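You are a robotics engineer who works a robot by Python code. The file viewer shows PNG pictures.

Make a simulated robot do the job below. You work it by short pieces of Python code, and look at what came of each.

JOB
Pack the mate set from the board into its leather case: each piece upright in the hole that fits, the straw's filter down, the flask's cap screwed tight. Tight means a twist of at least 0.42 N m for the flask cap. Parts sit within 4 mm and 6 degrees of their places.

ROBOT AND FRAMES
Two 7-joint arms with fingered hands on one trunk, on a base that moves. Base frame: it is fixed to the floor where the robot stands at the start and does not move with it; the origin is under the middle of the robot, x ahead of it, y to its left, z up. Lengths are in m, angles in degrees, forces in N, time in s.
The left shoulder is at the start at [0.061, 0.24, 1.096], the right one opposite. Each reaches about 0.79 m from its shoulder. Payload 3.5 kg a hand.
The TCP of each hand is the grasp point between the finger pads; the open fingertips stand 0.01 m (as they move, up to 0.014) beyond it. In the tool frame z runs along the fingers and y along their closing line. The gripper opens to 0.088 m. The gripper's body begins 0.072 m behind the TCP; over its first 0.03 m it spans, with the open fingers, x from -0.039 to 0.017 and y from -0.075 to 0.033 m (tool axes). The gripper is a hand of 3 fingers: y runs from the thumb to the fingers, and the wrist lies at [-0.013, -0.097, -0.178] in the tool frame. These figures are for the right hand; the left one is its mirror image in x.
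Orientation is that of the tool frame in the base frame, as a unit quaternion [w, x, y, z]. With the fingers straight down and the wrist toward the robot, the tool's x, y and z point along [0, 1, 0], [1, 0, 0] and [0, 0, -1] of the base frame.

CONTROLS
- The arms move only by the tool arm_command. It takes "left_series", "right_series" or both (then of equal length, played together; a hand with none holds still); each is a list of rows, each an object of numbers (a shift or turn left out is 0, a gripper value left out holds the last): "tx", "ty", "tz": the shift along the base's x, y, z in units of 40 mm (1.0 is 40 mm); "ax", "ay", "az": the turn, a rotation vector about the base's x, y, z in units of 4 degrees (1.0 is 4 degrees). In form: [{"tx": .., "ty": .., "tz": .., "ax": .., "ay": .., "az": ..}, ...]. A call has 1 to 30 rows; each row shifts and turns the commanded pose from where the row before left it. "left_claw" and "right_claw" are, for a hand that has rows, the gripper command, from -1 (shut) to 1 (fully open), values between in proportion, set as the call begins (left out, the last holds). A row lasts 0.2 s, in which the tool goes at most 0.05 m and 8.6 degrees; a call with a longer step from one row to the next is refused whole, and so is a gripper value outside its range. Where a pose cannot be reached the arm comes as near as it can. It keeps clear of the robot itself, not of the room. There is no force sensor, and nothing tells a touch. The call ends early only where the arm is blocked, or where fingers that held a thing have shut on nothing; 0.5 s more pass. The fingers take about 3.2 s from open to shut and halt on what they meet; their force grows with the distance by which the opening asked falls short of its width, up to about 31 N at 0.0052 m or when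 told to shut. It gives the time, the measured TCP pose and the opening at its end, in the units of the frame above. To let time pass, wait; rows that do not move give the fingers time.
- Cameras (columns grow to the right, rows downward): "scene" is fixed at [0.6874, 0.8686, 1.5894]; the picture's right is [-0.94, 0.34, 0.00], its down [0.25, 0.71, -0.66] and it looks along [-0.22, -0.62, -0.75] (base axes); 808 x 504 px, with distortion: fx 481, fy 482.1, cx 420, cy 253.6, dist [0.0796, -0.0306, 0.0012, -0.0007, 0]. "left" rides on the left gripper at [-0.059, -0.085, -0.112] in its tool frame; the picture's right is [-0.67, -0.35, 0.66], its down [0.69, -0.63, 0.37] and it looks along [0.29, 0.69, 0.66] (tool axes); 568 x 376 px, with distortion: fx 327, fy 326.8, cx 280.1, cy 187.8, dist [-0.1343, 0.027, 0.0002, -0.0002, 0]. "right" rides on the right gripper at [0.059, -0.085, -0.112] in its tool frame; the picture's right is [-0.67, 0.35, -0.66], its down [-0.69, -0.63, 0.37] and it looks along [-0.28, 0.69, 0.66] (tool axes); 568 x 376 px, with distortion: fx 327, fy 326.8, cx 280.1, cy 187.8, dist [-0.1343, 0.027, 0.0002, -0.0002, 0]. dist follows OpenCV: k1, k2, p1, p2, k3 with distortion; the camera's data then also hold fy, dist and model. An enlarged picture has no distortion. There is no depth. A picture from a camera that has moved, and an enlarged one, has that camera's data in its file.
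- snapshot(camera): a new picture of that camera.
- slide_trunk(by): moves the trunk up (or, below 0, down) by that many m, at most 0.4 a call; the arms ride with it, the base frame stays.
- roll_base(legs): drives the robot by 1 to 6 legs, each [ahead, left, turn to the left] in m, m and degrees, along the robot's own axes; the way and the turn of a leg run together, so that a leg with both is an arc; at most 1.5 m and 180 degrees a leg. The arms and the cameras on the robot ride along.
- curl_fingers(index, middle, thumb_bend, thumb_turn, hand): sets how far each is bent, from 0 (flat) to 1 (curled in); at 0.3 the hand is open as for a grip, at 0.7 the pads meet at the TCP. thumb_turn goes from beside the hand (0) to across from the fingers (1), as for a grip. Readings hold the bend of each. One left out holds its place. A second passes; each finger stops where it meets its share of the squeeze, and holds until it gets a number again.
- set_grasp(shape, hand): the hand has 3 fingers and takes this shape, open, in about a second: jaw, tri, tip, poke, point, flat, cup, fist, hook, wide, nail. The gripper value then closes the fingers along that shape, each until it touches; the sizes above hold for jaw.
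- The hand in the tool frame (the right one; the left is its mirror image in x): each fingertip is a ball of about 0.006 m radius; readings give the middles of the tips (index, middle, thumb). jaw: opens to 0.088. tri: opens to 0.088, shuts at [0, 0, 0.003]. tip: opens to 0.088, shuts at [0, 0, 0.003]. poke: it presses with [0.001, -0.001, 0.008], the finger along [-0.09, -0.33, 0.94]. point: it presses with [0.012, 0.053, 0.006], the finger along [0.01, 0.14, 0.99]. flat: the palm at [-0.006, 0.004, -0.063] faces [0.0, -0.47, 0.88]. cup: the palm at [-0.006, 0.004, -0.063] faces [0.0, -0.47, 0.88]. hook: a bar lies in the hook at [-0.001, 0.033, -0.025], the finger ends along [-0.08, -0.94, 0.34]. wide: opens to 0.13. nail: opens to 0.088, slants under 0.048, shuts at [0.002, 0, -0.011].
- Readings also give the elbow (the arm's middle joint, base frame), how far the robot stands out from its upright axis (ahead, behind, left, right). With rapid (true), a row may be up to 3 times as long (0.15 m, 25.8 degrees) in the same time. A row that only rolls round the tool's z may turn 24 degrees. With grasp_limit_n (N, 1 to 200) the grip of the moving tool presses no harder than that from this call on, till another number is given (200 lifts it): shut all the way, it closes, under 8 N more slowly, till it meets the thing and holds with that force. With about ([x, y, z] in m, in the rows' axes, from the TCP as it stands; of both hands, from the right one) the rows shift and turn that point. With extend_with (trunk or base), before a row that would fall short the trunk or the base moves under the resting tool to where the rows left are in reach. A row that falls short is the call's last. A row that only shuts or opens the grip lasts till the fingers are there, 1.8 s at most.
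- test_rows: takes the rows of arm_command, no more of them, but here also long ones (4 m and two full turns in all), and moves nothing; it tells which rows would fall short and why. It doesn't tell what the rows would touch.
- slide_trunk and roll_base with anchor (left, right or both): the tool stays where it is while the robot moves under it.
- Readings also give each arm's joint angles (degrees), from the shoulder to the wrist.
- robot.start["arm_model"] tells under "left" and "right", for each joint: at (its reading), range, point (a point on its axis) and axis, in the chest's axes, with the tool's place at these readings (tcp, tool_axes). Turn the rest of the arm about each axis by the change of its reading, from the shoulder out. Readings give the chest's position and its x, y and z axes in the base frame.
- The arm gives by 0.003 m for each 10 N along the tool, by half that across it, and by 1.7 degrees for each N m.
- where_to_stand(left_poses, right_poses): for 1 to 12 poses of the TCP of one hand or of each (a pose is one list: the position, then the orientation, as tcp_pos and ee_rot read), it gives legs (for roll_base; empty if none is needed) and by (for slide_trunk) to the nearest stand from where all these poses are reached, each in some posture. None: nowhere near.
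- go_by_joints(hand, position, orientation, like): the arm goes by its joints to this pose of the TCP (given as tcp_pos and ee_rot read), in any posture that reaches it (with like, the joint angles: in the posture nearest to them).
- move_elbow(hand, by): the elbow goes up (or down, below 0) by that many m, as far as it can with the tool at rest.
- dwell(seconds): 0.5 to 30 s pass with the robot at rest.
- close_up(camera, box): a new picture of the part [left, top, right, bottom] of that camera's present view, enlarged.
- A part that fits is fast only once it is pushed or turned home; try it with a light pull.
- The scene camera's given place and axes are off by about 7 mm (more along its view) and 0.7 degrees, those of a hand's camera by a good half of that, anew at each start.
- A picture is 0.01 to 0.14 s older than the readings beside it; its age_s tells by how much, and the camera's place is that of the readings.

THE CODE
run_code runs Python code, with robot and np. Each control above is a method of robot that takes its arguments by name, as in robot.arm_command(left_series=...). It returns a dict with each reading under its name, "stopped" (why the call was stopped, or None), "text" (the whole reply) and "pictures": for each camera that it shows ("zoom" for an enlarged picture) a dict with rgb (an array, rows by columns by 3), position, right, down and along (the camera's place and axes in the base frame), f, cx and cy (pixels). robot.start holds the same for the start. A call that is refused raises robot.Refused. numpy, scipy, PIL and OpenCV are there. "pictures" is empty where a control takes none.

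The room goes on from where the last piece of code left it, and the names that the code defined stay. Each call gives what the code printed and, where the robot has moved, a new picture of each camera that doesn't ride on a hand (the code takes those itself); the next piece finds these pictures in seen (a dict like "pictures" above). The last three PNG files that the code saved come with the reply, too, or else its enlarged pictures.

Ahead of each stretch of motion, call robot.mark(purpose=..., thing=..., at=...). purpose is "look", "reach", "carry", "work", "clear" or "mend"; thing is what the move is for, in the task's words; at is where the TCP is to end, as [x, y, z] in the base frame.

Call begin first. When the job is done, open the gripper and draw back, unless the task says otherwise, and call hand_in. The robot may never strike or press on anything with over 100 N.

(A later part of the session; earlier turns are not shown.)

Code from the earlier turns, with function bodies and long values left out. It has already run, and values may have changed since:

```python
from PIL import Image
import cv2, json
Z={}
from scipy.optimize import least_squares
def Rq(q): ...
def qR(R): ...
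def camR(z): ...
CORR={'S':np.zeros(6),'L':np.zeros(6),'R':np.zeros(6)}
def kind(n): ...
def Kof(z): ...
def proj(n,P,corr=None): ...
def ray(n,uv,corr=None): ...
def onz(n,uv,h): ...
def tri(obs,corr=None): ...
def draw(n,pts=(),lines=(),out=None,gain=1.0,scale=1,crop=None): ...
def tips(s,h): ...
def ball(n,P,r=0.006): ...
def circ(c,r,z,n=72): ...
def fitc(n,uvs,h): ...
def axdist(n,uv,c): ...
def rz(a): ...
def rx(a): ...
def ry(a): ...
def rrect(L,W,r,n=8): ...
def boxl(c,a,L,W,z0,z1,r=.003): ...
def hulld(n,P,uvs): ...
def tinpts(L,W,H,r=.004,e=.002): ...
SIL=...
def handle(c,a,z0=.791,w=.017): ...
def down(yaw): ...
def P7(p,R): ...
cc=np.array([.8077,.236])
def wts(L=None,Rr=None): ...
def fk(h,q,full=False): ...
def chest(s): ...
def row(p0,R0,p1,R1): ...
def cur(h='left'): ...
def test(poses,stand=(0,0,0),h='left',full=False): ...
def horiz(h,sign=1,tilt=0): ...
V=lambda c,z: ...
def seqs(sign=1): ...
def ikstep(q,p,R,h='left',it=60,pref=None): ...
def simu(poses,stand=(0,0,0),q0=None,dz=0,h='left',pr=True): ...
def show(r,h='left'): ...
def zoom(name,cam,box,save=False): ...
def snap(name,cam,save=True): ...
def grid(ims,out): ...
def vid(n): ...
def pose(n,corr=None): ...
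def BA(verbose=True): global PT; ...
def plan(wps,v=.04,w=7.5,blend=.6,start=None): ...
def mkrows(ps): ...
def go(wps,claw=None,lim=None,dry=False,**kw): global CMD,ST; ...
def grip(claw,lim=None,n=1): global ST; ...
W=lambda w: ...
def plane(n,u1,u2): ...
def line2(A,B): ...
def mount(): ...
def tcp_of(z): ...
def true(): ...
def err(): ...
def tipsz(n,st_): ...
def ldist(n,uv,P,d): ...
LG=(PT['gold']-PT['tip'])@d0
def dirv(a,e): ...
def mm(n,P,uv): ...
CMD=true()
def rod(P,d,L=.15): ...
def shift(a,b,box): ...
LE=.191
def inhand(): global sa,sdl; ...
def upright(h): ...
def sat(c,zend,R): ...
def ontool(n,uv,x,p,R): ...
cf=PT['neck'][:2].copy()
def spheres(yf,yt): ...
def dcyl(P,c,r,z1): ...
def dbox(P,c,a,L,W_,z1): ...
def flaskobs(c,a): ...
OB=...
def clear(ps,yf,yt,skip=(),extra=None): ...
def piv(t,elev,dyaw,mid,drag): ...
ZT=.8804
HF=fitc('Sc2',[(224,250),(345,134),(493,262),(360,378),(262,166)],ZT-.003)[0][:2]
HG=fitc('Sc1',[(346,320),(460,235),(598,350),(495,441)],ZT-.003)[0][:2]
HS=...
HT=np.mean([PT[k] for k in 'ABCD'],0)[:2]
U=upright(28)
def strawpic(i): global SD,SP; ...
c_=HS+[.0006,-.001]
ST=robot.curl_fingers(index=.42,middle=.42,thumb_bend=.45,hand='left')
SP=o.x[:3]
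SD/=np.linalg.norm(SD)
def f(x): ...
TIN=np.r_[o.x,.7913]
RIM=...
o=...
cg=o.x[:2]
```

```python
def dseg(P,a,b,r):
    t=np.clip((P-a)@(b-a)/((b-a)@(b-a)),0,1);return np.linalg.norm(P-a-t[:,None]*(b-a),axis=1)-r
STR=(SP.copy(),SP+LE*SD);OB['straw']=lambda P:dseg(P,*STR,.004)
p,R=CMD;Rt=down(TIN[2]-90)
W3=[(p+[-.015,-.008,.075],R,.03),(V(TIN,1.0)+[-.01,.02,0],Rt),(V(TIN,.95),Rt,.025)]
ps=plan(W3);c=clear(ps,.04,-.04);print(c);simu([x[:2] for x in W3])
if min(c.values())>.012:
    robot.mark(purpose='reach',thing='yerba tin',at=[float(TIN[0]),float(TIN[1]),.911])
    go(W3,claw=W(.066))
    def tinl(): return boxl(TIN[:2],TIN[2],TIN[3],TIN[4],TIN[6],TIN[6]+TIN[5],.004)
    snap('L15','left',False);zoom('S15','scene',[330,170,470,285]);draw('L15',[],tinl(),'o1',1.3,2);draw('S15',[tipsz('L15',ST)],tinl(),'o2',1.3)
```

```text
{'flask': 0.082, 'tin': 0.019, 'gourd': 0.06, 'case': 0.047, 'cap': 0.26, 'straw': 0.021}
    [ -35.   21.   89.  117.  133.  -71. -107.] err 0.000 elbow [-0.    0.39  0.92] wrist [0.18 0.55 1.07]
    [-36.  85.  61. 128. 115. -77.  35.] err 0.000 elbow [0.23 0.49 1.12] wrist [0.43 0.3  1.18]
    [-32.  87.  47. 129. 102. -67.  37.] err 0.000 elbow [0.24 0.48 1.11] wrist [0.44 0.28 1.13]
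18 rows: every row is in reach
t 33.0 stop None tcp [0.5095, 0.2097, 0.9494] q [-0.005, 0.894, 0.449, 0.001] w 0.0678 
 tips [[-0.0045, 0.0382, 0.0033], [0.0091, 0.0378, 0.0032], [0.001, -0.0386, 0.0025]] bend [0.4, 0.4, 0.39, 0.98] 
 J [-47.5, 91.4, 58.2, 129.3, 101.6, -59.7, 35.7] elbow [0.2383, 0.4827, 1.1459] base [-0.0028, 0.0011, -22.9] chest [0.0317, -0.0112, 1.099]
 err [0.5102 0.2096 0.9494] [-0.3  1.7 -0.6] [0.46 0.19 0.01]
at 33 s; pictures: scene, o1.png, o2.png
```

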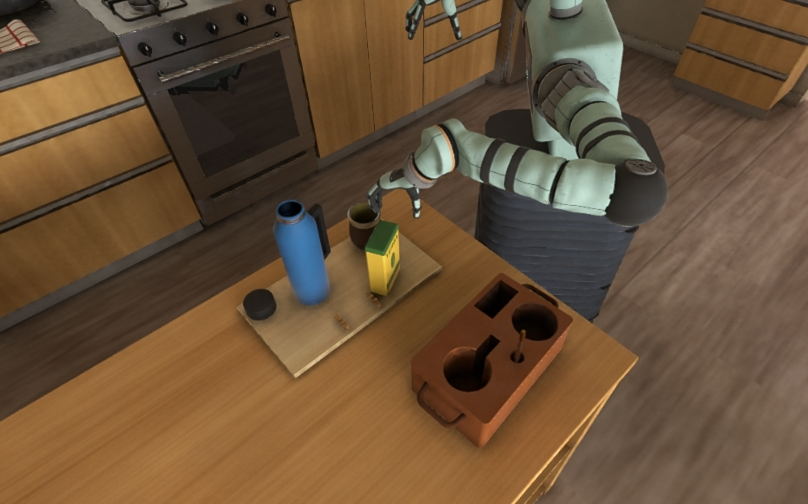

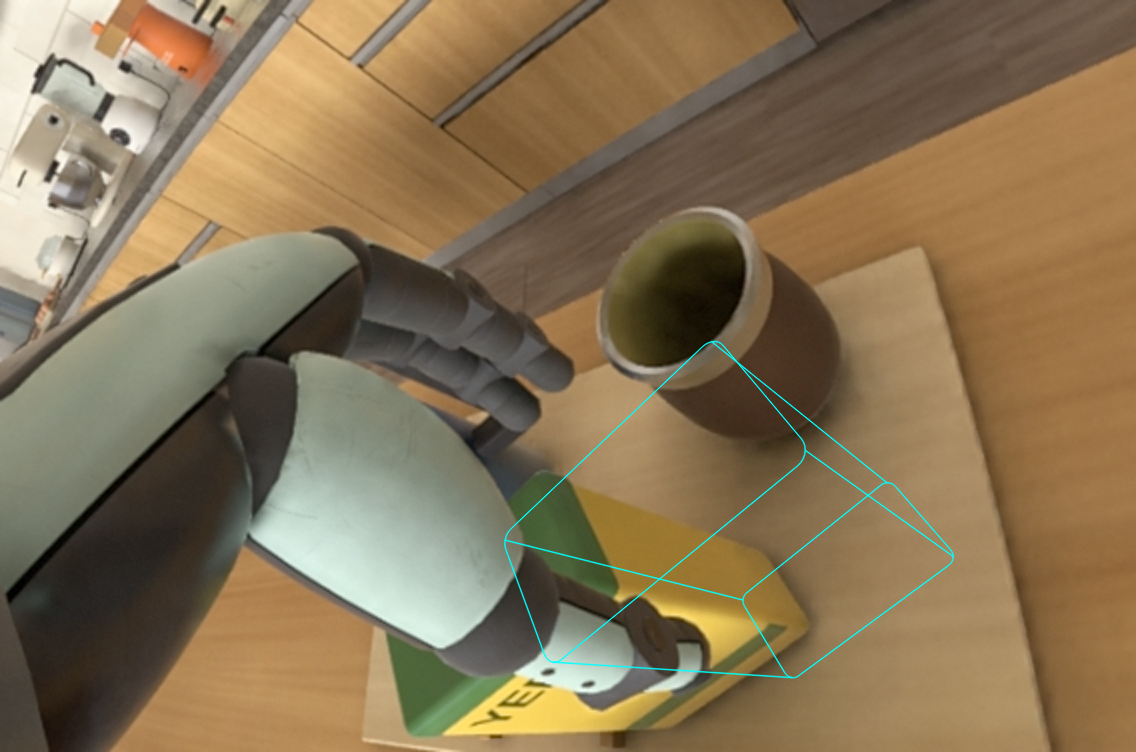

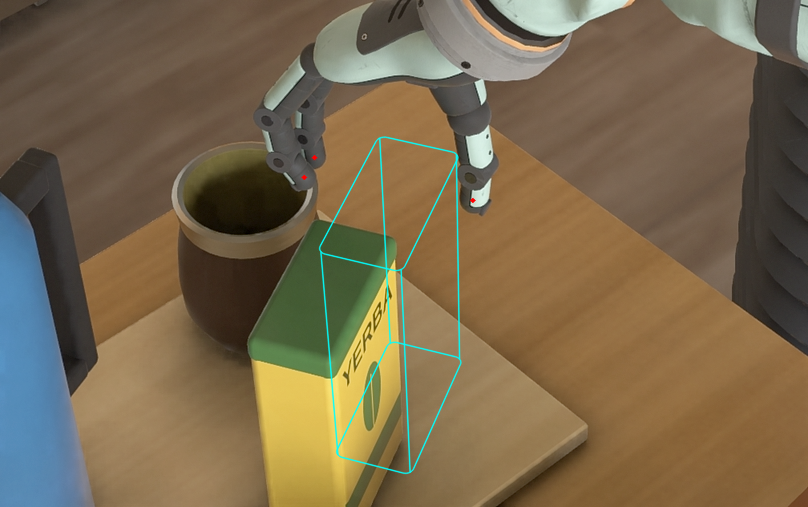

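```python
zoom('S15b','scene',[315,212,450,302]);zoom('L15b','left',[180,220,420,376]);snap('S15f','scene',False)
def alll(): return [circ(cf,.024,1.0245),circ(cf,.0373,.793),circ(cg,.035,.8828),circ(cc,.029,.818),circ(HF,.041,ZT),circ(HG,.041,ZT),np.array([PT[k] for k in 'ABCDA'])]
zoom('S15c','scene',[230,190,600,440])
draw('S15c',[],alll(),'o1',1.3);draw('S15b',out='o2',gain=1.3);draw('L15b',out='o3',gain=1.3,scale=2);
```

```text
at 33 s; pictures: o1.png, o2.png, o3.png
```

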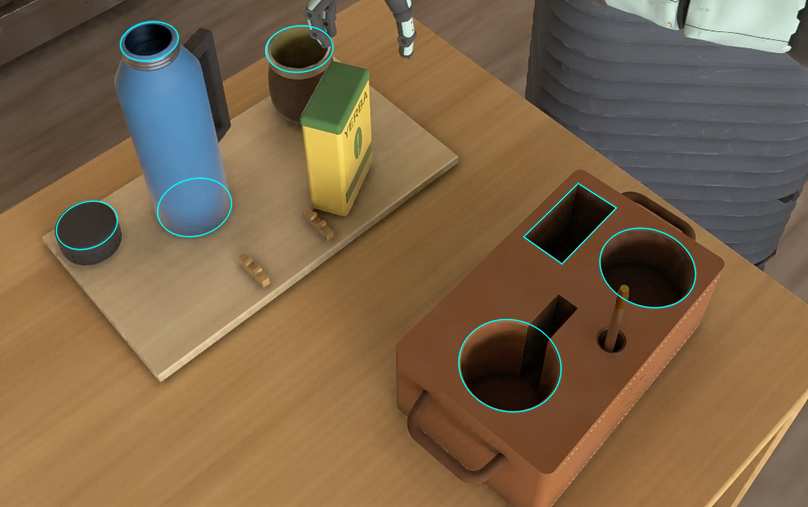

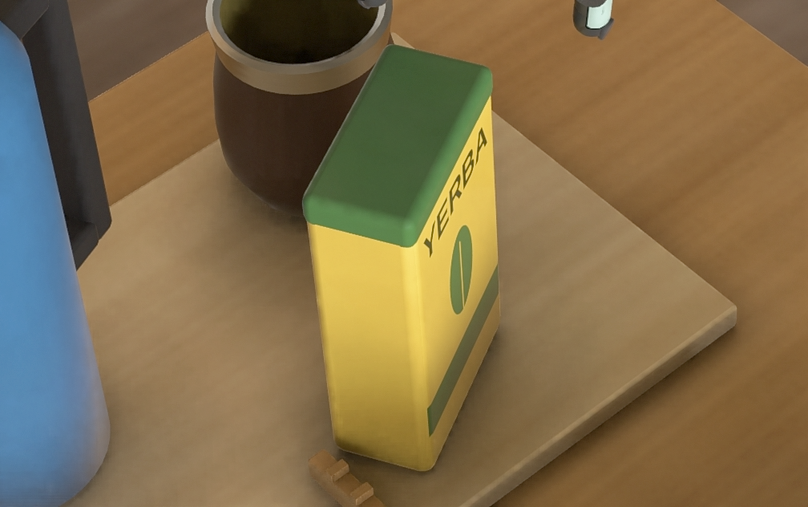

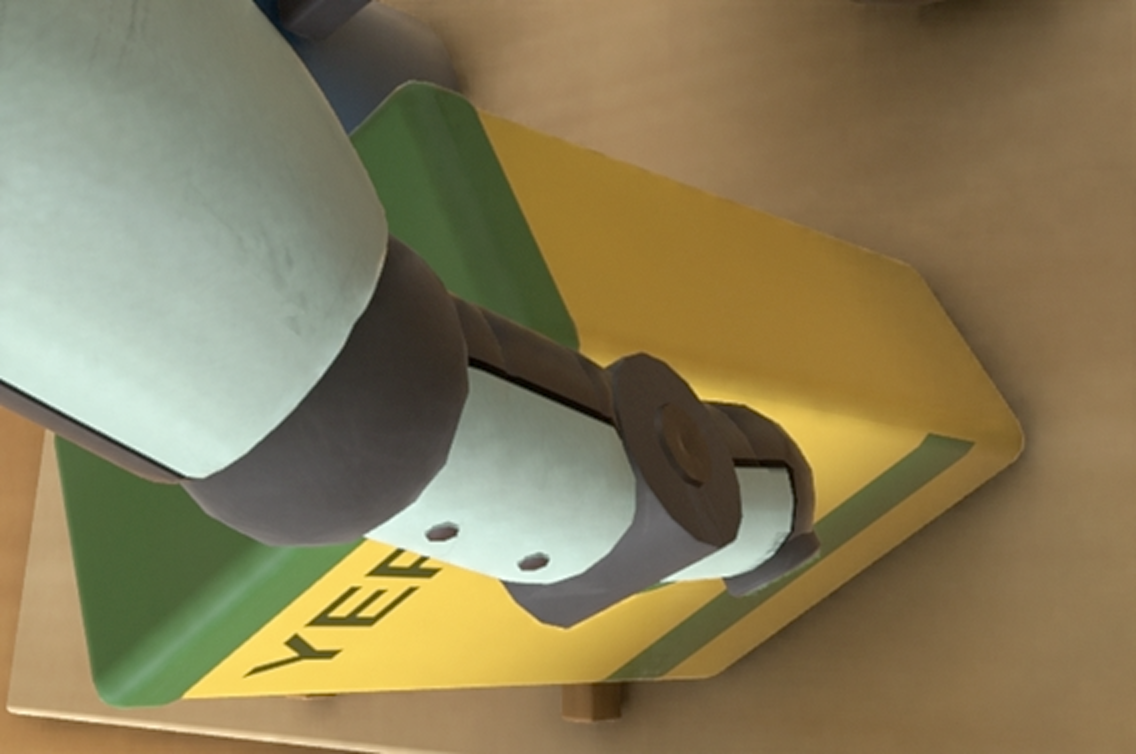

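```python
h2=lambda L:[((a+.5)/2-.5,(b+.5)/2-.5) for a,b in L]
BODY={'S15b':[(311,250),(331,420),(370,459),(405,467),(450,433),(485,362),(498,280),(494,150)],'L15b':h2([(520,125),(870,250),(945,310),(1000,392),(980,489),(760,648),(680,680),(240,696)])}
LID={'S15b':[(371,70),(318,169),(415,48),(470,61)],'L15b':h2([(375,110),(60,470),(84,640)])}
def bodyp(L,W_): return tinpts(L,W_,.135,.004,.002)
def lidp(L,W_,H): return tinpts(L,W_,.014,.004,.0024)+[0,0,H-.014]
def f(x):
    T=lambda P:P@rz(x[2]).T+[x[0],x[1],.7913]
    return np.r_[np.concatenate([hulld(n,T(bodyp(x[3],x[4])),u) for n,u in BODY.items()]),np.concatenate([hulld(n,T(lidp(x[3]+x[6],x[4]+x[6],x[5])),u) for n,u in LID.items()])]
o=least_squares(f,[.545,.245,53,.079,.039,.141,.001],x_scale=[.001,.001,1,.001,.001,.001,.001]);print(o.x,o.fun.round(1));TD=o.x[3:].copy();TIN=np.r_[o.x[:6],.7913]
Rt=down(TIN[2]-90)
W3=[(V(TIN,.95),Rt,.03),(V(TIN,.911),Rt,.02)]
print(clear(plan(W3),.038,-.038))
```

```text
[ 0.5537  0.2502 53.0392  0.0762  0.0391  0.1446 -0.001 ] [ 0.3  0.8 -0.6 -1.1 -0.9 -0.2  0.3  1.1 -0.4  0.4 -0.9 -0.8 -1.6 -1.1  0.8  1.3  0.1 -0.3  0.8  0.8 -0.9 -0.4 -0. ]
{'flask': 0.058, 'tin': 0.009, 'gourd': 0.057, 'case': 0.161, 'cap': 0.201, 'straw': 0.214}
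at 33 s; pictures: none, as the robot has not moved
```

```python
BODY0={'Sb1':[(537,200),(538,310),(510,390),(440,450),(387,400),(377,280)],'Rb1':[(320,219),(255,263),(210,205),(225,99)],'Ly':[(290,180),(315,238),(370,246),(470,219),(506,140),(500,50)],'L1c':[(230,208),(345,204),(400,146)]}
LID0={'Sb1':[(405,128),(422,95),(385,164),(470,67),(515,77)],'Rb1':[(295,39),(345,103)],'L1c':[(220,61),(335,66),(152,145)]}
def tinres(c,R,dm,B,Ld):
    T=lambda P:P@R.T+c
    return np.concatenate([hulld(n,T(bodyp(dm[0],dm[1])),u) for n,u in B.items()]+[hulld(n,T(lidp(dm[0]+dm[3],dm[1]+dm[3],dm[2])),u) for n,u in Ld.items()])
def f(x): return np.r_[tinres(x[:3],rz(x[3])@ry(x[4])@rx(x[5]),x[6:10],BODY,LID),tinres(np.r_[x[10:12],.7913],rz(x[12]),x[6:10],BODY0,LID0)]
o=least_squares(f,[.553,.25,.7913,53,0,0,.079,.039,.141,.001,.51,.208,53],x_scale=[.001,.001,.001,1,1,1,.001,.001,.001,.001,.001,.001,1],loss='soft_l1',f_scale=.5);print(o.x,o.fun.round(1));TD=o.x[6:10].copy();X=o.x
zoom('S15d','scene',[315,212,450,302]);zoom('L15d','left',[180,220,420,376])
LL=[l@(rz(X[3])@ry(X[4])@rx(X[5])).T+X[:3] for l in boxl((0,0),0,TD[0],TD[1],0,TD[2],.004)]
draw('S15d',[],LL,'o1',1.3);draw('L15d',[np.array([PT[k] for k in('b2','r2a','r1c')])],LL,'o2',1.3,2);
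```

```text
[ 0.5544  0.2507  0.7939 52.9646 -0.5823 -0.3526  0.0787  0.0393  0.1412  0.0001  0.5105  0.2077 53.6437] [ 0.2 -0.3 -0.6 -1.2 -0.   0.5  0.   0.1 -1.7 -0.1 -0.6 -0.6 -0.8 -0.1 -0.  -0.1  0.5 -0.1 -0.1  0.  -0.2 -1.  -0.5  0.7  0.4 -0.2 -1.3 -0.2 -0.2  2.1 -0.5
 -1.7  1.2  1.2  0.6 -1.3  0.3  0.7  0.4 -0.  -0.3 -0.4 -0.1 -0.   0.3  0.7  0.7 -0.2 -0.2  0.8 -3.5  1.2]
at 33 s; pictures: o1.png, o2.png
```

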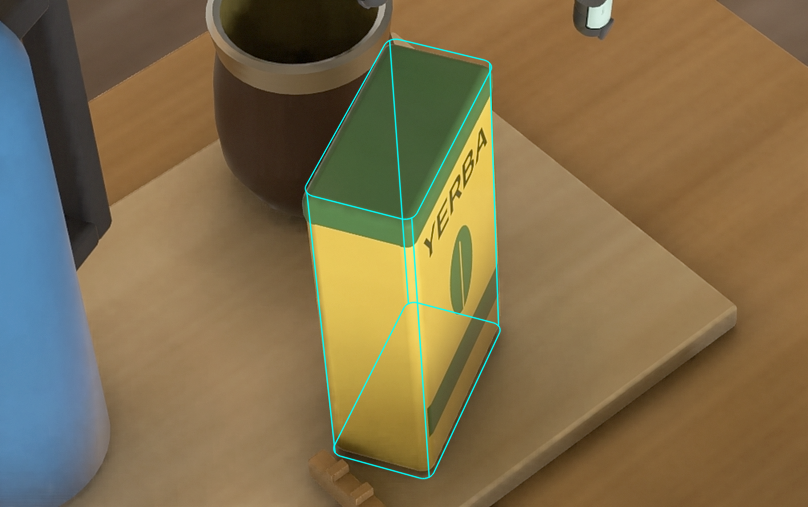

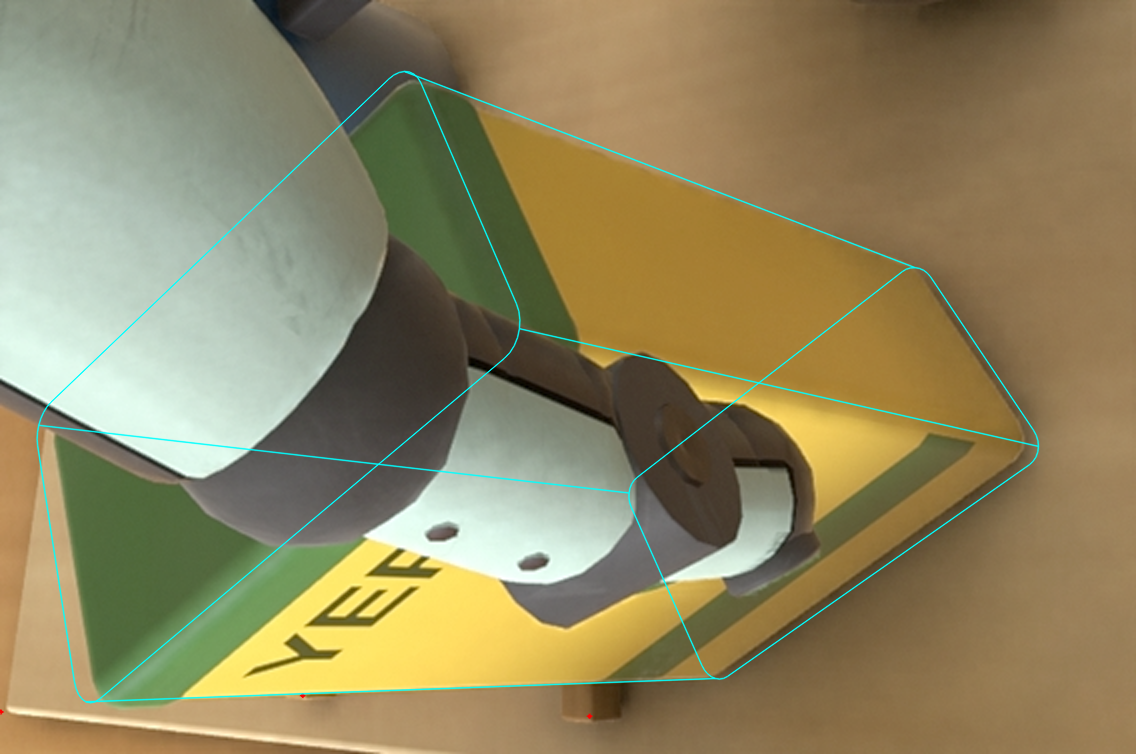

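```python
lg=onz('S15b',(461,269),PT['logo'][2]);print(lg-PT['logo']+[.5105,.2078,0])
TIN=np.array([.5540,.2502,53.1,.079,.0395,.1412,.7913]);Rt=down(TIN[2]-90)
bias=np.array([0,-.001,0])
robot.mark(purpose='reach',thing='yerba tin',at=[float(TIN[0]),float(TIN[1]),.911])
go([(V(TIN,.95)+bias,Rt,.025),(V(TIN,.911)+bias,Rt,.018)])
zoom('S16','scene',[315,200,450,302],True);snap('L16','left');
```

```text
[0.5535 0.2491 0.    ]
7 rows: every row is in reach
t 35.1 stop None tcp [0.5534, 0.2498, 0.9116] q [-0.005, 0.895, 0.447, 0.002] w 0.0678 
 tips [[-0.0045, 0.0382, 0.0033], [0.0091, 0.0378, 0.0032], [0.001, -0.0386, 0.0025]] bend [0.4, 0.4, 0.39, 0.98] 
 J [-45.3, 93.7, 46.9, 117.2, 103.3, -49.2, 19.3] elbow [0.2508, 0.4766, 1.1475] base [-0.0028, 0.0011, -22.9] chest [0.0314, -0.011, 1.099]
 err [0.5545 0.2495 0.9109] [ 0.5  0.3 -0.1] [0.6  0.1  0.04]
at 35 s; pictures: scene, S16.png, L16.png
```

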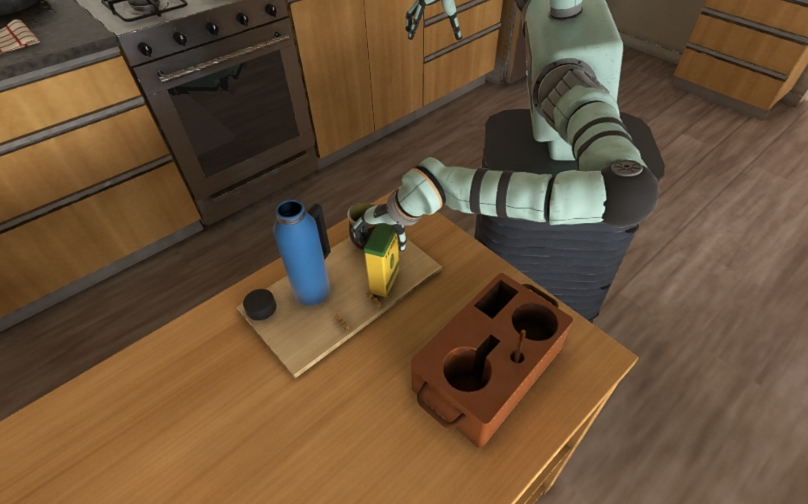

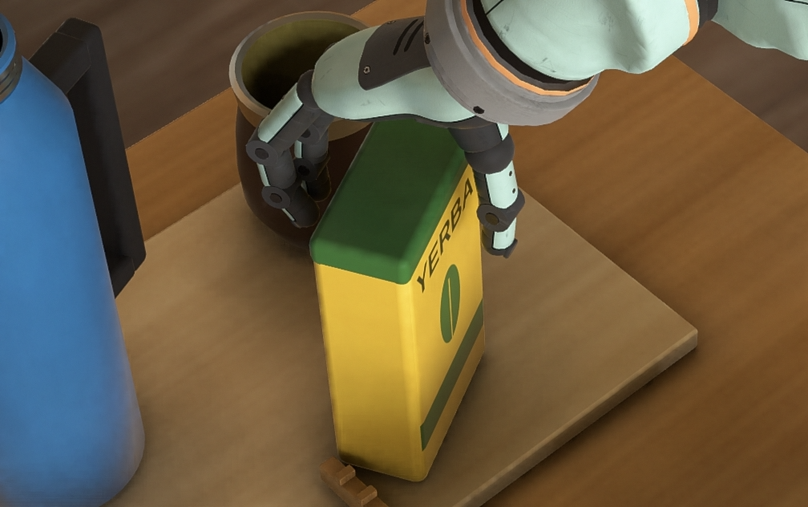

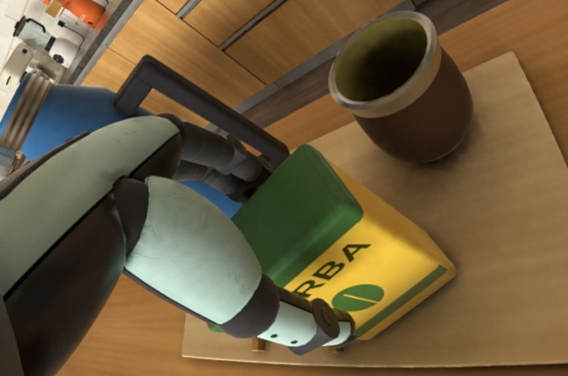

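```python
zoom('L16z','left',[240,135,470,350]);P16=true()
grip(-1,lim=18)
zoom('L17z','left',[240,135,470,350]);zoom('S17','scene',[315,200,450,302],True)
grid([draw('L16z',gain=1.3),draw('L17z',gain=1.3)],'o1')
```

```text
t 37.4 stop None tcp [0.5537, 0.2498, 0.9115] q [-0.005, 0.894, 0.448, 0.002] w 0.0322 
 tips [[-0.0052, 0.0213, 0.003], [0.0093, 0.022, 0.0029], [-0.0002, -0.0263, 0.0026]] bend [0.56, 0.56, 0.55, 1.0] 
 J [-45.3, 93.7, 46.8, 117.2, 103.3, -49.2, 19.3] elbow [0.2468, 0.4757, 1.1477] base [-0.0028, 0.0011, -22.9] chest [0.0317, -0.011, 1.099]
 err [0.5547 0.2495 0.9109] [ 0.7  0.3 -0.1] [0.59 0.1  0.06]
at 37 s; pictures: scene, S17.png, o1.png
```

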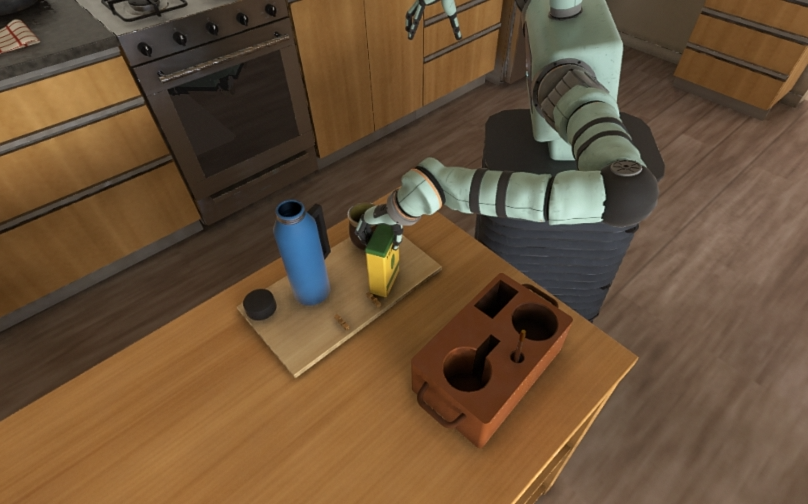

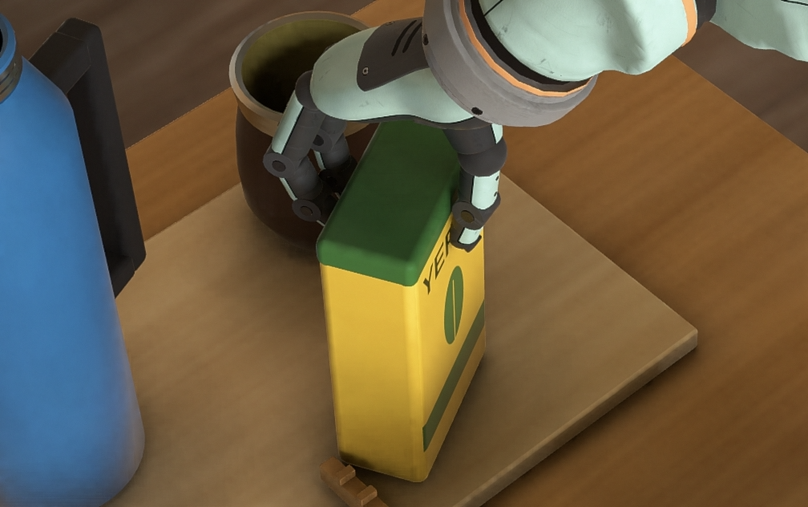

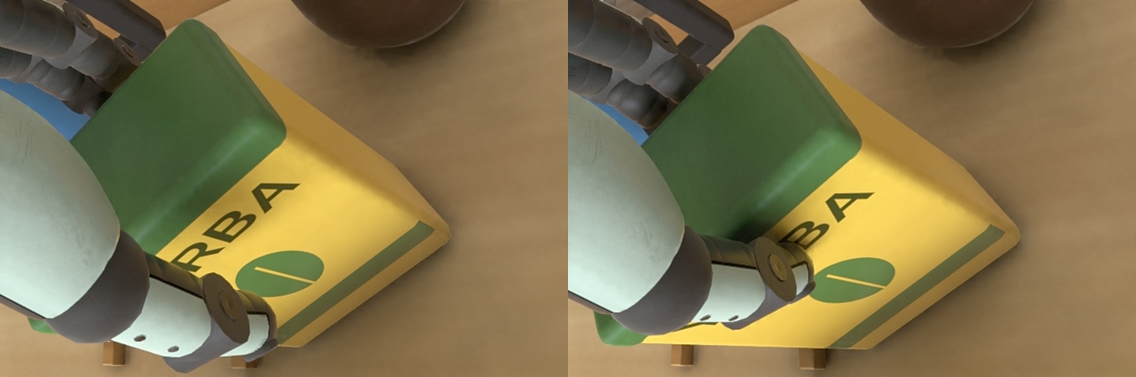

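```python
A,B,C,D=[PT[k] for k in 'ABCD'];AC=np.degrees(np.arctan2(*((D+C-A-B)[[1,0]])));print(AC)
Rh=down(AC-90);off=Rh@np.array([0,.001,0])
W4=[(V(TIN,.97),Rt,.025),(V((TIN[:2]*.7+HT*.3),1.03),Rt),(V(HT,1.03)+off,Rh),(V(HT,1.008)+off,Rh,.015)]
ps=plan(W4);ex=[(x,y,.12,0) for x in(-.04,.04) for y in(-.02,.02)];print(clear(ps,.022,-.026,skip=['tin']),clear(ps,0,0,skip=['tin'],extra=ex),test([x[:2] for x in W4]+[(V(HT,.908),Rh)]))
robot.mark(purpose='carry',thing='yerba tin',at=[float(HT[0]),float(HT[1]),.909])
if go(W4,v=.035):
    zoom('L18z','left',[240,135,470,350]);zoom('S18','scene',[445,225,580,330],True);draw('L18z',out='o1',gain=1.3,scale=2)
```

```text
28.911000599053178
{'flask': 0.065, 'gourd': 0.062, 'case': 0.118, 'cap': 0.21, 'straw': 0.108} {'flask': 0.081, 'gourd': 0.04, 'case': 0.007, 'cap': 0.186, 'straw': 0.085} every row is in reach
14 rows: every row is in reach
t 41.3 stop None tcp [0.3863, 0.4231, 1.0077] q [0.0, 0.968, 0.25, 0.0] w 0.0312 
 tips [[-0.0053, 0.0208, 0.0031], [0.0093, 0.022, 0.0029], [-0.0002, -0.0263, 0.0026]] bend [0.56, 0.56, 0.55, 1.0] 
 J [-48.2, 57.8, 82.1, 109.9, 158.2, -115.9, -11.9] elbow [0.0907, 0.4888, 1.063] base [-0.0028, 0.0011, -22.9] chest [0.0297, -0.0107, 1.0998]
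 err [0.3857 0.4246 1.0085] [-1.1  2.1  0.5] [0.13 0.02 0.14]
at 41 s; pictures: scene, S18.png, o1.png
```

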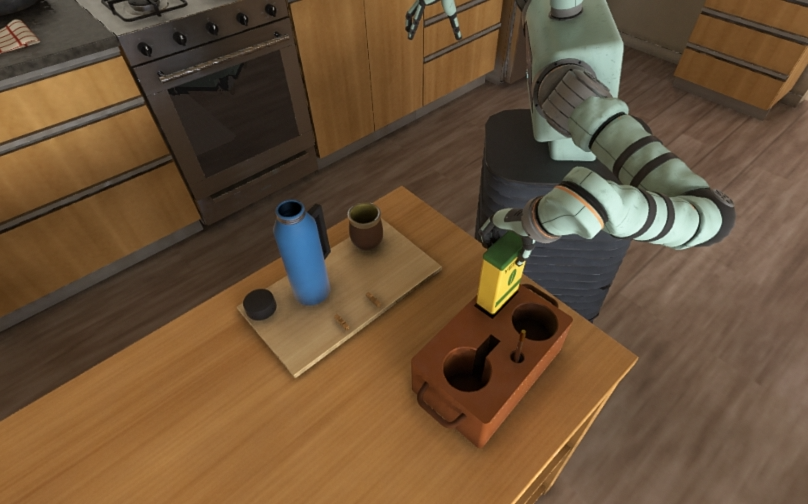

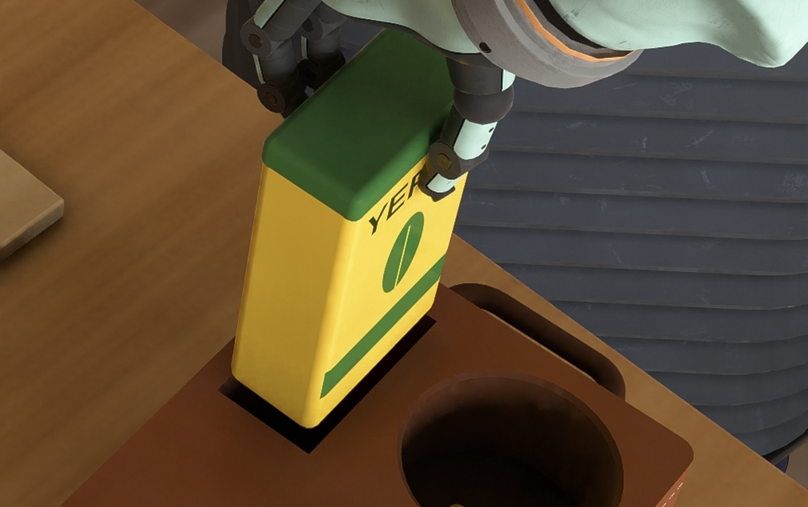

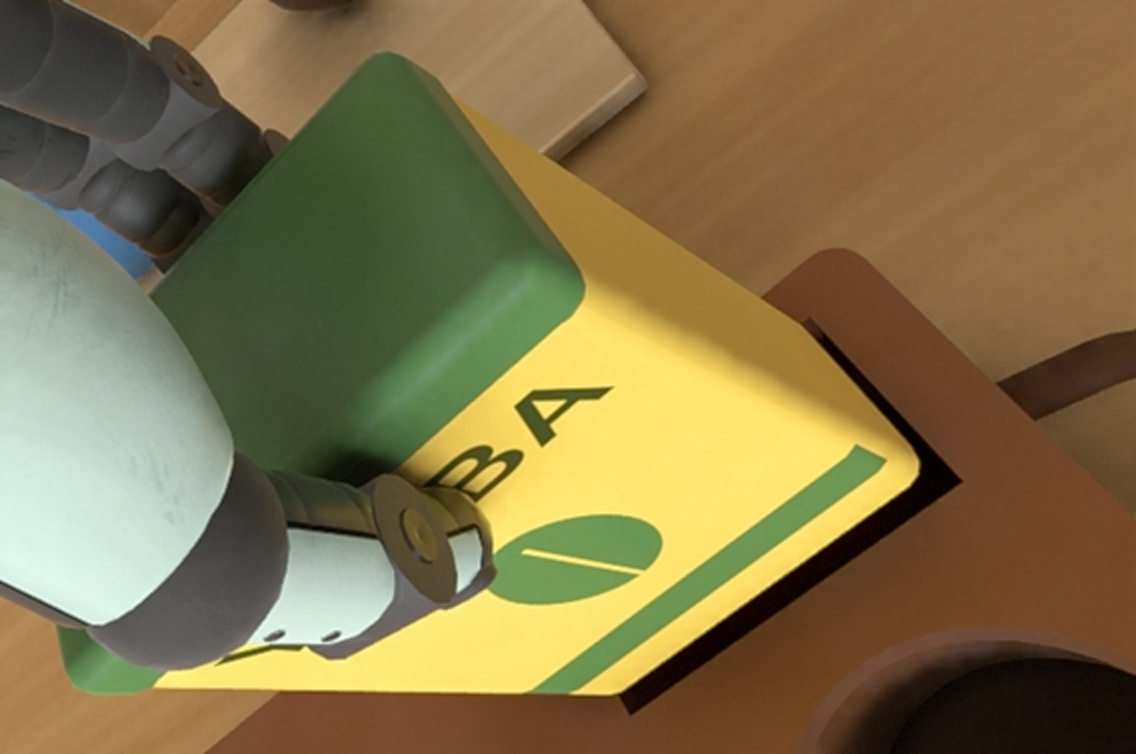

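```python
def fixview(n,obs):
    k=vid(n);pose(n);CORR[k]=np.zeros(6);print('before',np.concatenate([mm(m,P,uv) for m,P,uv in obs]).round(1))
    def f(x):
        CORR[k]=x;return np.r_[np.concatenate([mm(m,P,uv) for m,P,uv in obs])/.3,x[:3]/.0007,x[3:]/np.radians(.15)]
    o=least_squares(f,np.zeros(6),x_scale=.001);CORR[k]=o.x;print('view',(o.x[:3]*1000).round(1),np.degrees(o.x[3:]).round(2),(o.fun[:-6]*.3).round(1))
fixview('L18z',[('L18z',PT[k],u) for k,u in zip(['A','B','C','b1'],h2([(809,318),(962,481),(631,715),(648,78)]))])
print(mm('S18',PT['B'],(436,320)),mm('S18',PT['C'],(310,454)),mm('S18',PT['D'],(218,389)))
BODY={'S18':[(260,175),(235,350),(255,394),(295,421),(345,402),(415,329),(440,280),(464,185)],'L18z':h2([(480,114),(770,301),(825,346),(895,430),(880,513),(660,668),(500,692),(200,688)])}
LID={'S18':[(300,105),(360,50)],'L18z':h2([(330,102),(180,263)])}
def tinfit(BODY,LID,x0):
    def f(x): return np.r_[tinres(x[:3],rz(x[3])@ry(x[4])@rx(x[5]),x[6:10],BODY,LID)/.3,(x[6:10]-[.078,.0385,.141,.001])/.001]
    o=least_squares(f,np.r_[x0,.078,.0385,.141,.001],x_scale=[.001,.001,.001,1,1,1,.001,.001,.001,.001],loss='soft_l1',f_scale=2);print(o.x,(o.fun*.3).round(1));return o.x
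X=tinfit(BODY,LID,[*HT,.888,AC,0,0]);print('offset (long,short)',((X[:2]-HT)@rz(AC)[:2,:2]*1000).round(1),X[3]-AC)
print('stripe',[ (tri(v)[0]-V(HT,0))@rz(AC) for v in([('S18',(446,252)),('L18z',h2([(857,444)])[0])],[('S18',(440,279)),('L18z',h2([(886,460)])[0])],[('S18',(404,252)),('L18z',h2([(575,560)])[0])],[('S18',(322,399)),('L18z',h2([(566,694)])[0])])])
```

```text
before [-1.  -0.1 -0.9 -0.3 -1.1 -0.9 -5.6 -1.5]
view [ 1.   0.5 -1.5] [ 0.13 -0.7  -0.33] [ 0.8  0.6  0.5  0.5  0.  -0.7 -1.4 -0.3]
[0.4815 0.5464] [-0.4503 -0.1306] [0.0271 0.3036]
[ 0.3858  0.4234  0.8893 28.9729  2.1901 -1.2798  0.079   0.0401  0.1392  0.0012] [ 0.2 -0.3  0.1 -0.4  0.1  0.3 -0.2 -0.5  0.3  0.2  0.3 -0.6  0.1 -0.4  0.1  0.5  0.4 -0.1 -0.3 -0.   0.3  0.5 -0.5  0.1]
offset (long,short) [-0.4  0.3] 0.06187466311489587
stripe [array([-0.0359,  0.0201,  0.927 ]), array([-0.0361,  0.0199,  0.9109]), array([0.0025, 0.022 , 0.9637]), array([0.0382, 0.0205, 0.9114])]
at 41 s; pictures: none, as the robot has not moved
```

```python
fixview('L18z',[('L18z',PT[k],u) for k,u in zip(['A','B','C'],h2([(809,318),(962,481),(631,715)]))])
X=tinfit(BODY,LID,[*HT,.888,AC,0,0]);print('offset (long,short)',((X[:2]-HT)@rz(AC)[:2,:2]*1000).round(1),X[3]-AC)
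RX=rz(X[3])@ry(X[4])@rx(X[5]);p,R=true();print('grasp point in tin',(p-X[:3])@RX)
LL=[l@RX.T+X[:3] for l in boxl((0,0),0,X[6],X[7],0,X[8],.004)]
draw('S18',[],LL,'o1',1.3);draw('L18z',[np.array([PT[k] for k in('b1','A','B','C')])],LL,'o2',1.3,2);
```

```text
before [-1.  -0.1 -0.9 -0.3 -1.1 -0.9]
view [-0.2 -0.1  0.4] [ 0.08 -0.06  0.09] [-0.1  0.2  0.2  0.1 -0.1 -0.3]
[ 0.3855  0.4233  0.8884 28.5252  2.0905 -1.0575  0.0785  0.0397  0.1401  0.0008] [ 0.1 -0.1  0.1 -0.4  0.2  0.1 -0.2 -0.3  0.1  0.3  0.3 -0.6  0.1 -0.3  0.1  0.2  0.1 -0.  -0.2  0.   0.2  0.4 -0.3 -0.1]
offset (long,short) [-0.7  0.3] -0.3858248796066981
grasp point in tin [-0.0036 -0.0011  0.12  ]
at 41 s; pictures: o1.png, o2.png
```

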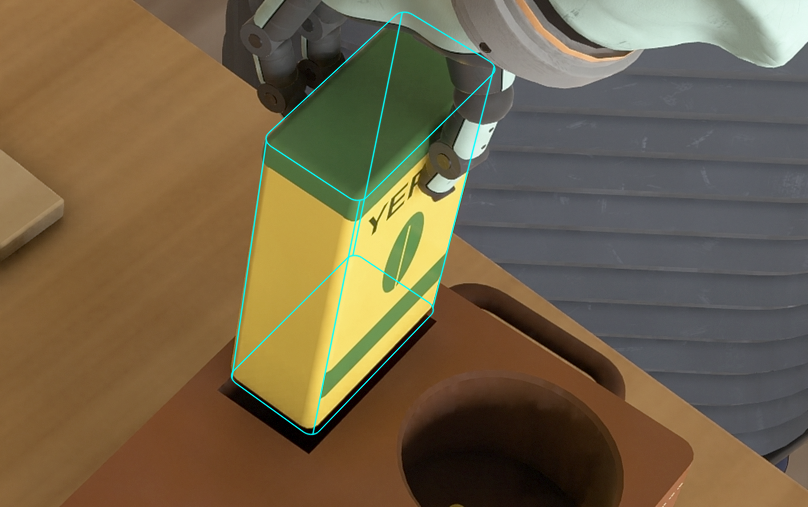

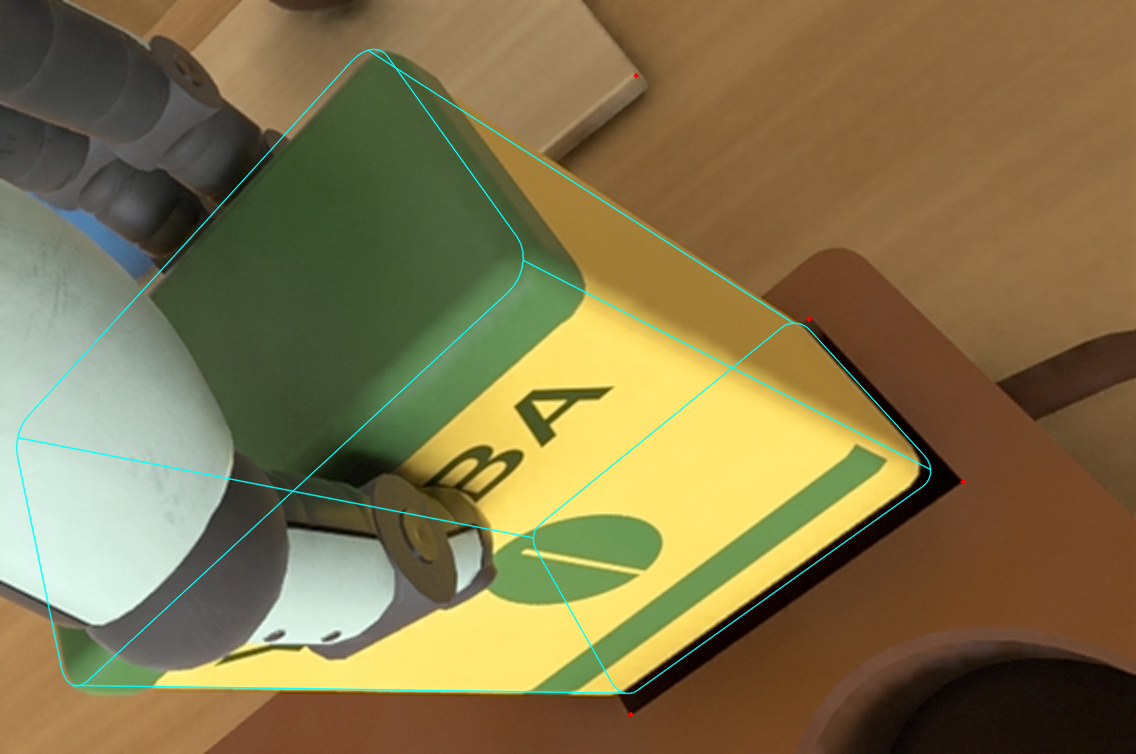

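```python
def carry_to(c_now,R_now,c_goal,R_goal,base=None):
    p,R=base or CMD;pt,_=true() if base is None else base;dR=R_goal@R_now.T
    return p+(c_goal+dR@(pt-c_now)-pt),dR@R
pT,RT=carry_to(X[:3],RX,V(HT,.886),rz(AC));print(pT)
go([(pT,RT,.004),(pT-[0,0,.016],RT,.005)],w=1.5)
zoom('L19z','left',[240,135,470,350],True);zoom('S19','scene',[445,225,580,330],True);
```

```text
[0.3848 0.4185 1.0055]
7 rows: every row is in reach
t 43.1 stop None tcp [0.3852, 0.4177, 0.9878] q [-0.015, 0.968, 0.251, 0.016] w 0.0312 
 tips [[-0.0053, 0.0208, 0.0031], [0.0093, 0.022, 0.0029], [-0.0002, -0.0263, 0.0026]] bend [0.56, 0.56, 0.55, 1.0] 
 J [-45.7, 54.9, 79.9, 114.1, 152.9, -114.1, -12.8] elbow [0.0846, 0.4907, 1.0463] base [-0.0028, 0.0011, -22.9] chest [0.0297, -0.0107, 1.0998]
 err [0.3846 0.419  0.9896] [-0.2  0.4  0. ] [ 0.18 -0.1  -0.21]
at 43 s; pictures: scene, L19z.png, S19.png
```

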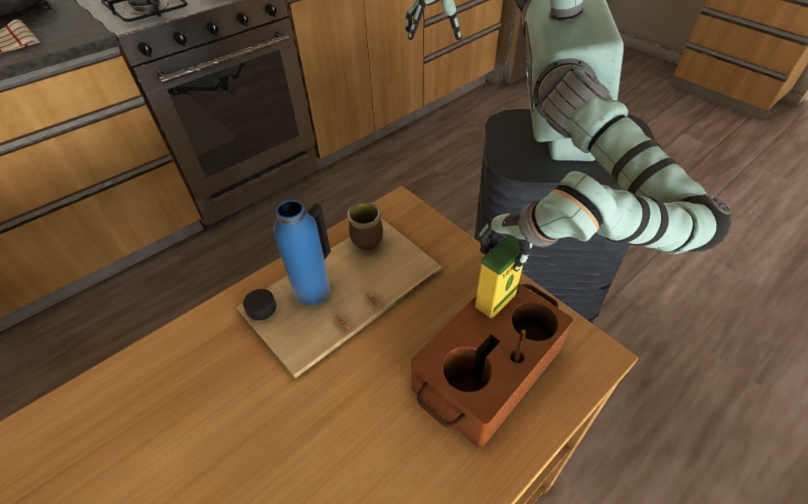

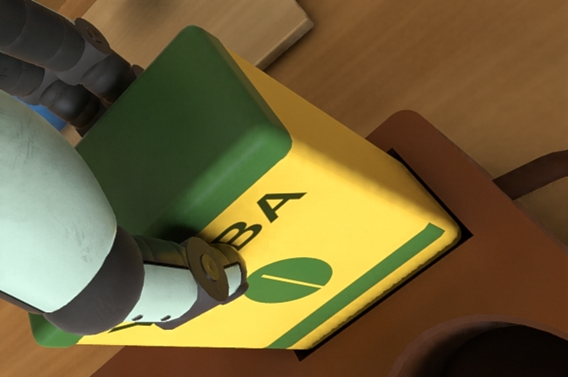

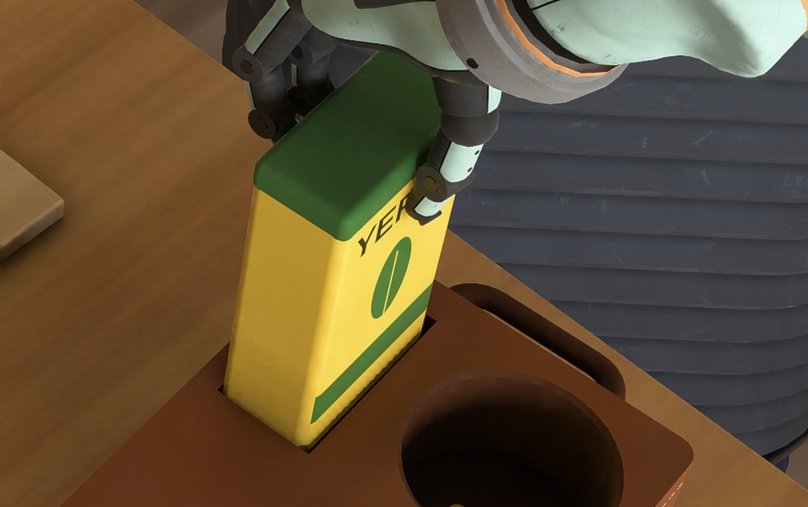

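```python
def enh(n,crop,hi,lines=(),scale=3,sig=1.5):
    old=Z[n]['rgb'];g=cv2.GaussianBlur(old.astype(np.float32),(0,0),sig);Z[n]['rgb']=(np.clip(g/hi,0,1)*255).astype(np.uint8)
    im=draw(n,lines,[],None,1.3,scale,crop);Z[n]['rgb']=old;return im
ds=(.06,.07,.08,.09,.1)
Image.fromarray(enh('Sc1',[120,90,400,330],22,[np.array([A-[0,0,d] for d in ds])])).save('o1.png')
Image.fromarray(enh('Lc1',[240,130,540,370],22,[np.array([D-[0,0,d] for d in ds])])).save('o2.png')
Image.fromarray(enh('Sc1',[335,215,615,455],50,[circ(HG,.0388,ZT-d,24) for d in(.045,.055)])).save('o3.png')
```

```text
at 43 s; pictures: o1.png, o2.png, o3.png
```

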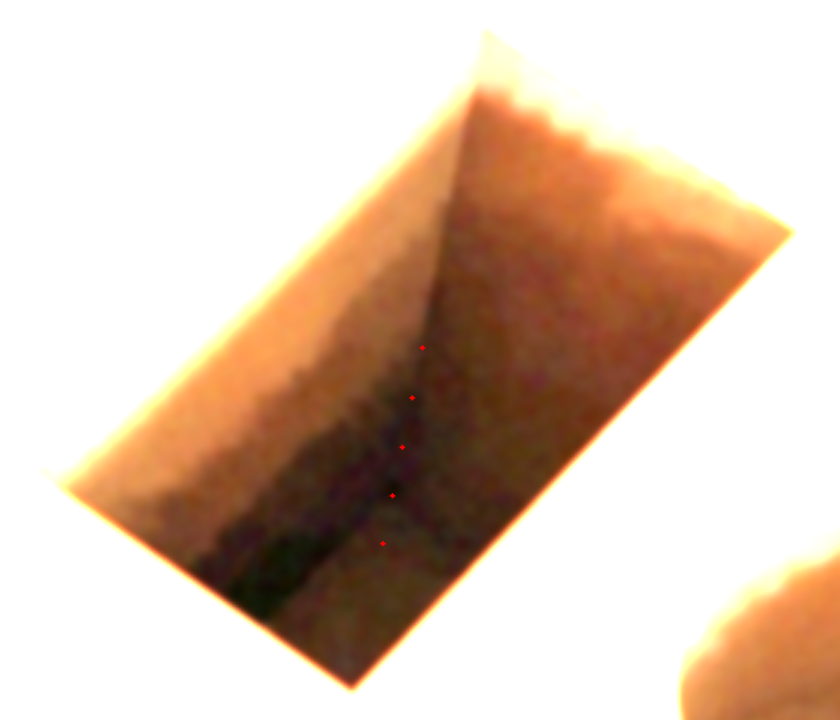

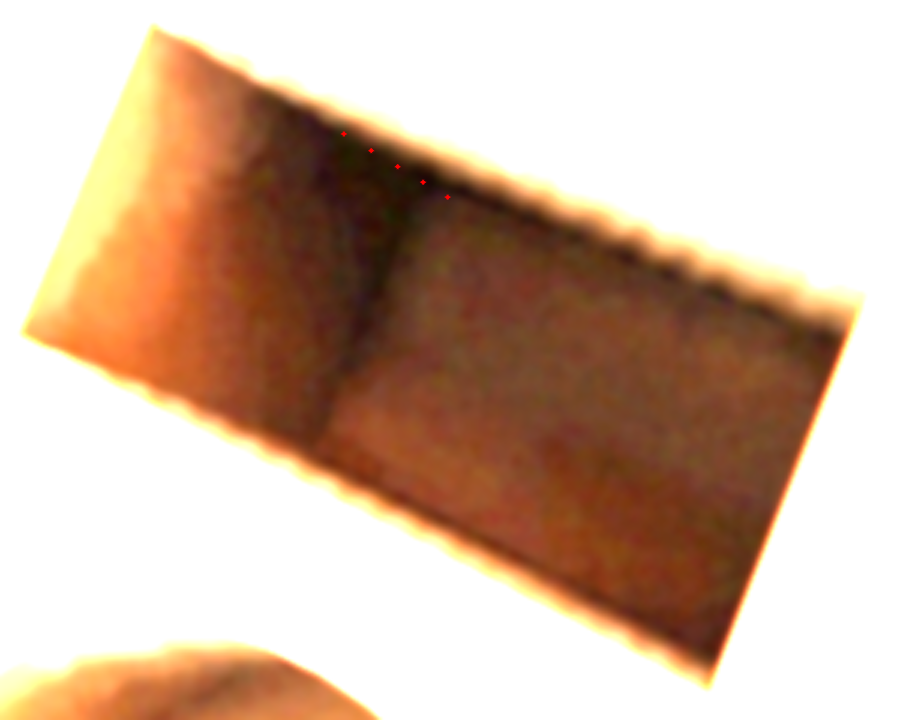

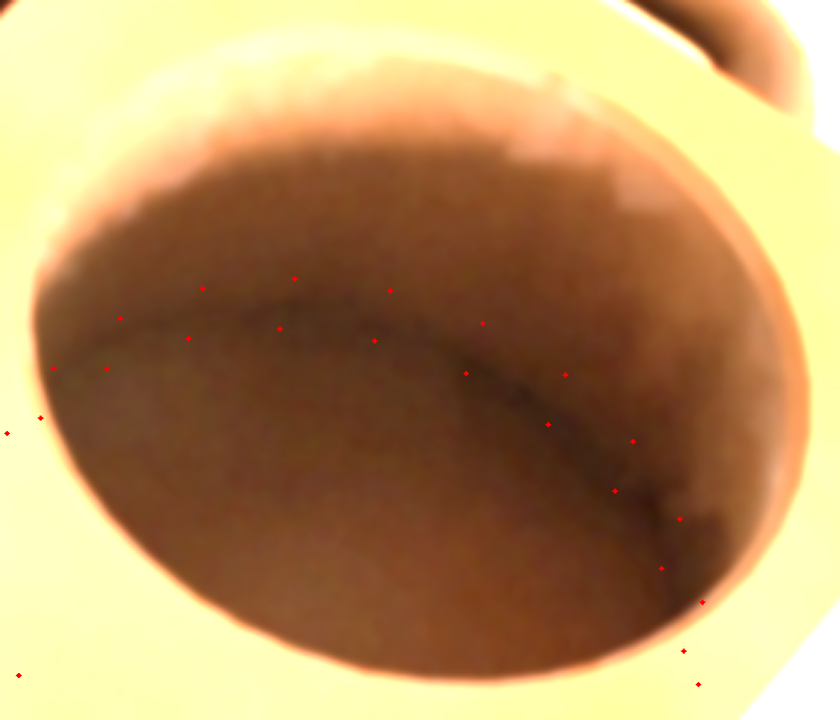

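```python
go([(pT-[0,0,.085],RT,.018),(pT-[0,0,.0965],RT,.006)])
zoom('L20z','left',[240,135,470,350],True);zoom('S20','scene',[445,225,580,330],True)
OB['tin']=lambda P:dbox(P,HT,AC,.08,.04,.931)
for y in(-15,0,10,20,29,40,50): print(y,clear([(V(HG,.914),down(y))],.05,-.05),clear([(V(cg,.875),down(y))],.05,-.05,skip=['tin','straw','case','cap']),test([(V(HT,.99),RT),(V(cg,.95),down(y-20)),(V(cg,.875),down(y-20)),(V(cg,1.0),down(y-20)),(V(HG,1.04),down(y)),(V(HG,.914),down(y))])[:100])
p1,R1=tcp_of(Z['L14a'])
for nm,uv,x in[('DIP',(310,180),.018),('PIP',(348,116),.02),('thIP',(548,320),.013),('thMP',(606,272),.004),('thtip',(497,368),.006)]: print(nm,ontool('S14a',uv,x,p1,R1))
```

```text
8 rows: every row is in reach
t 45.0 stop None tcp [0.3851, 0.4183, 0.9081] q [-0.015, 0.968, 0.251, 0.017] w 0.0312 
 tips [[-0.0053, 0.0208, 0.0031], [0.009, 0.0205, 0.0034], [-0.0014, -0.0261, 0.0028]] bend [0.56, 0.57, 0.55, 1.0] 
 J [-37.2, 46.1, 68.3, 115.8, 140.9, -113.3, -18.6] elbow [0.0764, 0.4683, 0.9849] base [-0.0028, 0.0011, -22.9] chest [0.0306, -0.0092, 1.0991]
 err [0.3844 0.4189 0.9081] [-0.4  0.4 -0.9] [ 0.25 -0.03 -0.3 ]
-15 {'flask': 0.346, 'tin': 0.005, 'gourd': 0.333, 'case': 0.024, 'cap': 0.448, 'straw': 0.05} {'flask': 0.047, 'gourd': 0.005} every row is in reach
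0 {'flask': 0.35, 'tin': 0.015, 'gourd': 0.343, 'case': 0.024, 'cap': 0.451, 'straw': 0.038} {'flask': 0.039, 'gourd': 0.005} every row is in reach
10 {'flask': 0.355, 'tin': 0.024, 'gourd': 0.352, 'case': 0.024, 'cap': 0.455, 'straw': 0.031} {'flask': 0.036, 'gourd': 0.005} every row is in reach
20 {'flask': 0.361, 'tin': 0.033, 'gourd': 0.351, 'case': 0.024, 'cap': 0.461, 'straw': 0.026} {'flask': 0.034, 'gourd': 0.005} every row is in reach
29 {'flask': 0.368, 'tin': 0.04, 'gourd': 0.336, 'case': 0.024, 'cap': 0.468, 'straw': 0.024} {'flask': 0.036, 'gourd': 0.005} every row is in reach
40 {'flask': 0.355, 'tin': 0.04, 'gourd': 0.32, 'case': 0.024, 'cap': 0.476, 'straw': 0.026} {'flask': 0.035, 'gourd': 0.005} every row is in reach
50 {'flask': 0.338, 'tin': 0.032, 'gourd': 0.307, 'case': 0.024, 'cap': 0.481, 'straw': 0.024} {'flask': 0.037, 'gourd': 0.005} every row is in reach
DIP [ 0.018   0.0451 -0.0063]
PIP [ 0.02    0.0486 -0.0296]
thIP [ 0.013  -0.0315 -0.0144]
thMP [ 0.004  -0.034  -0.0414]
thtip [ 0.006  -0.0276  0.0037]
at 45 s; pictures: scene, L20z.png, S20.png
```

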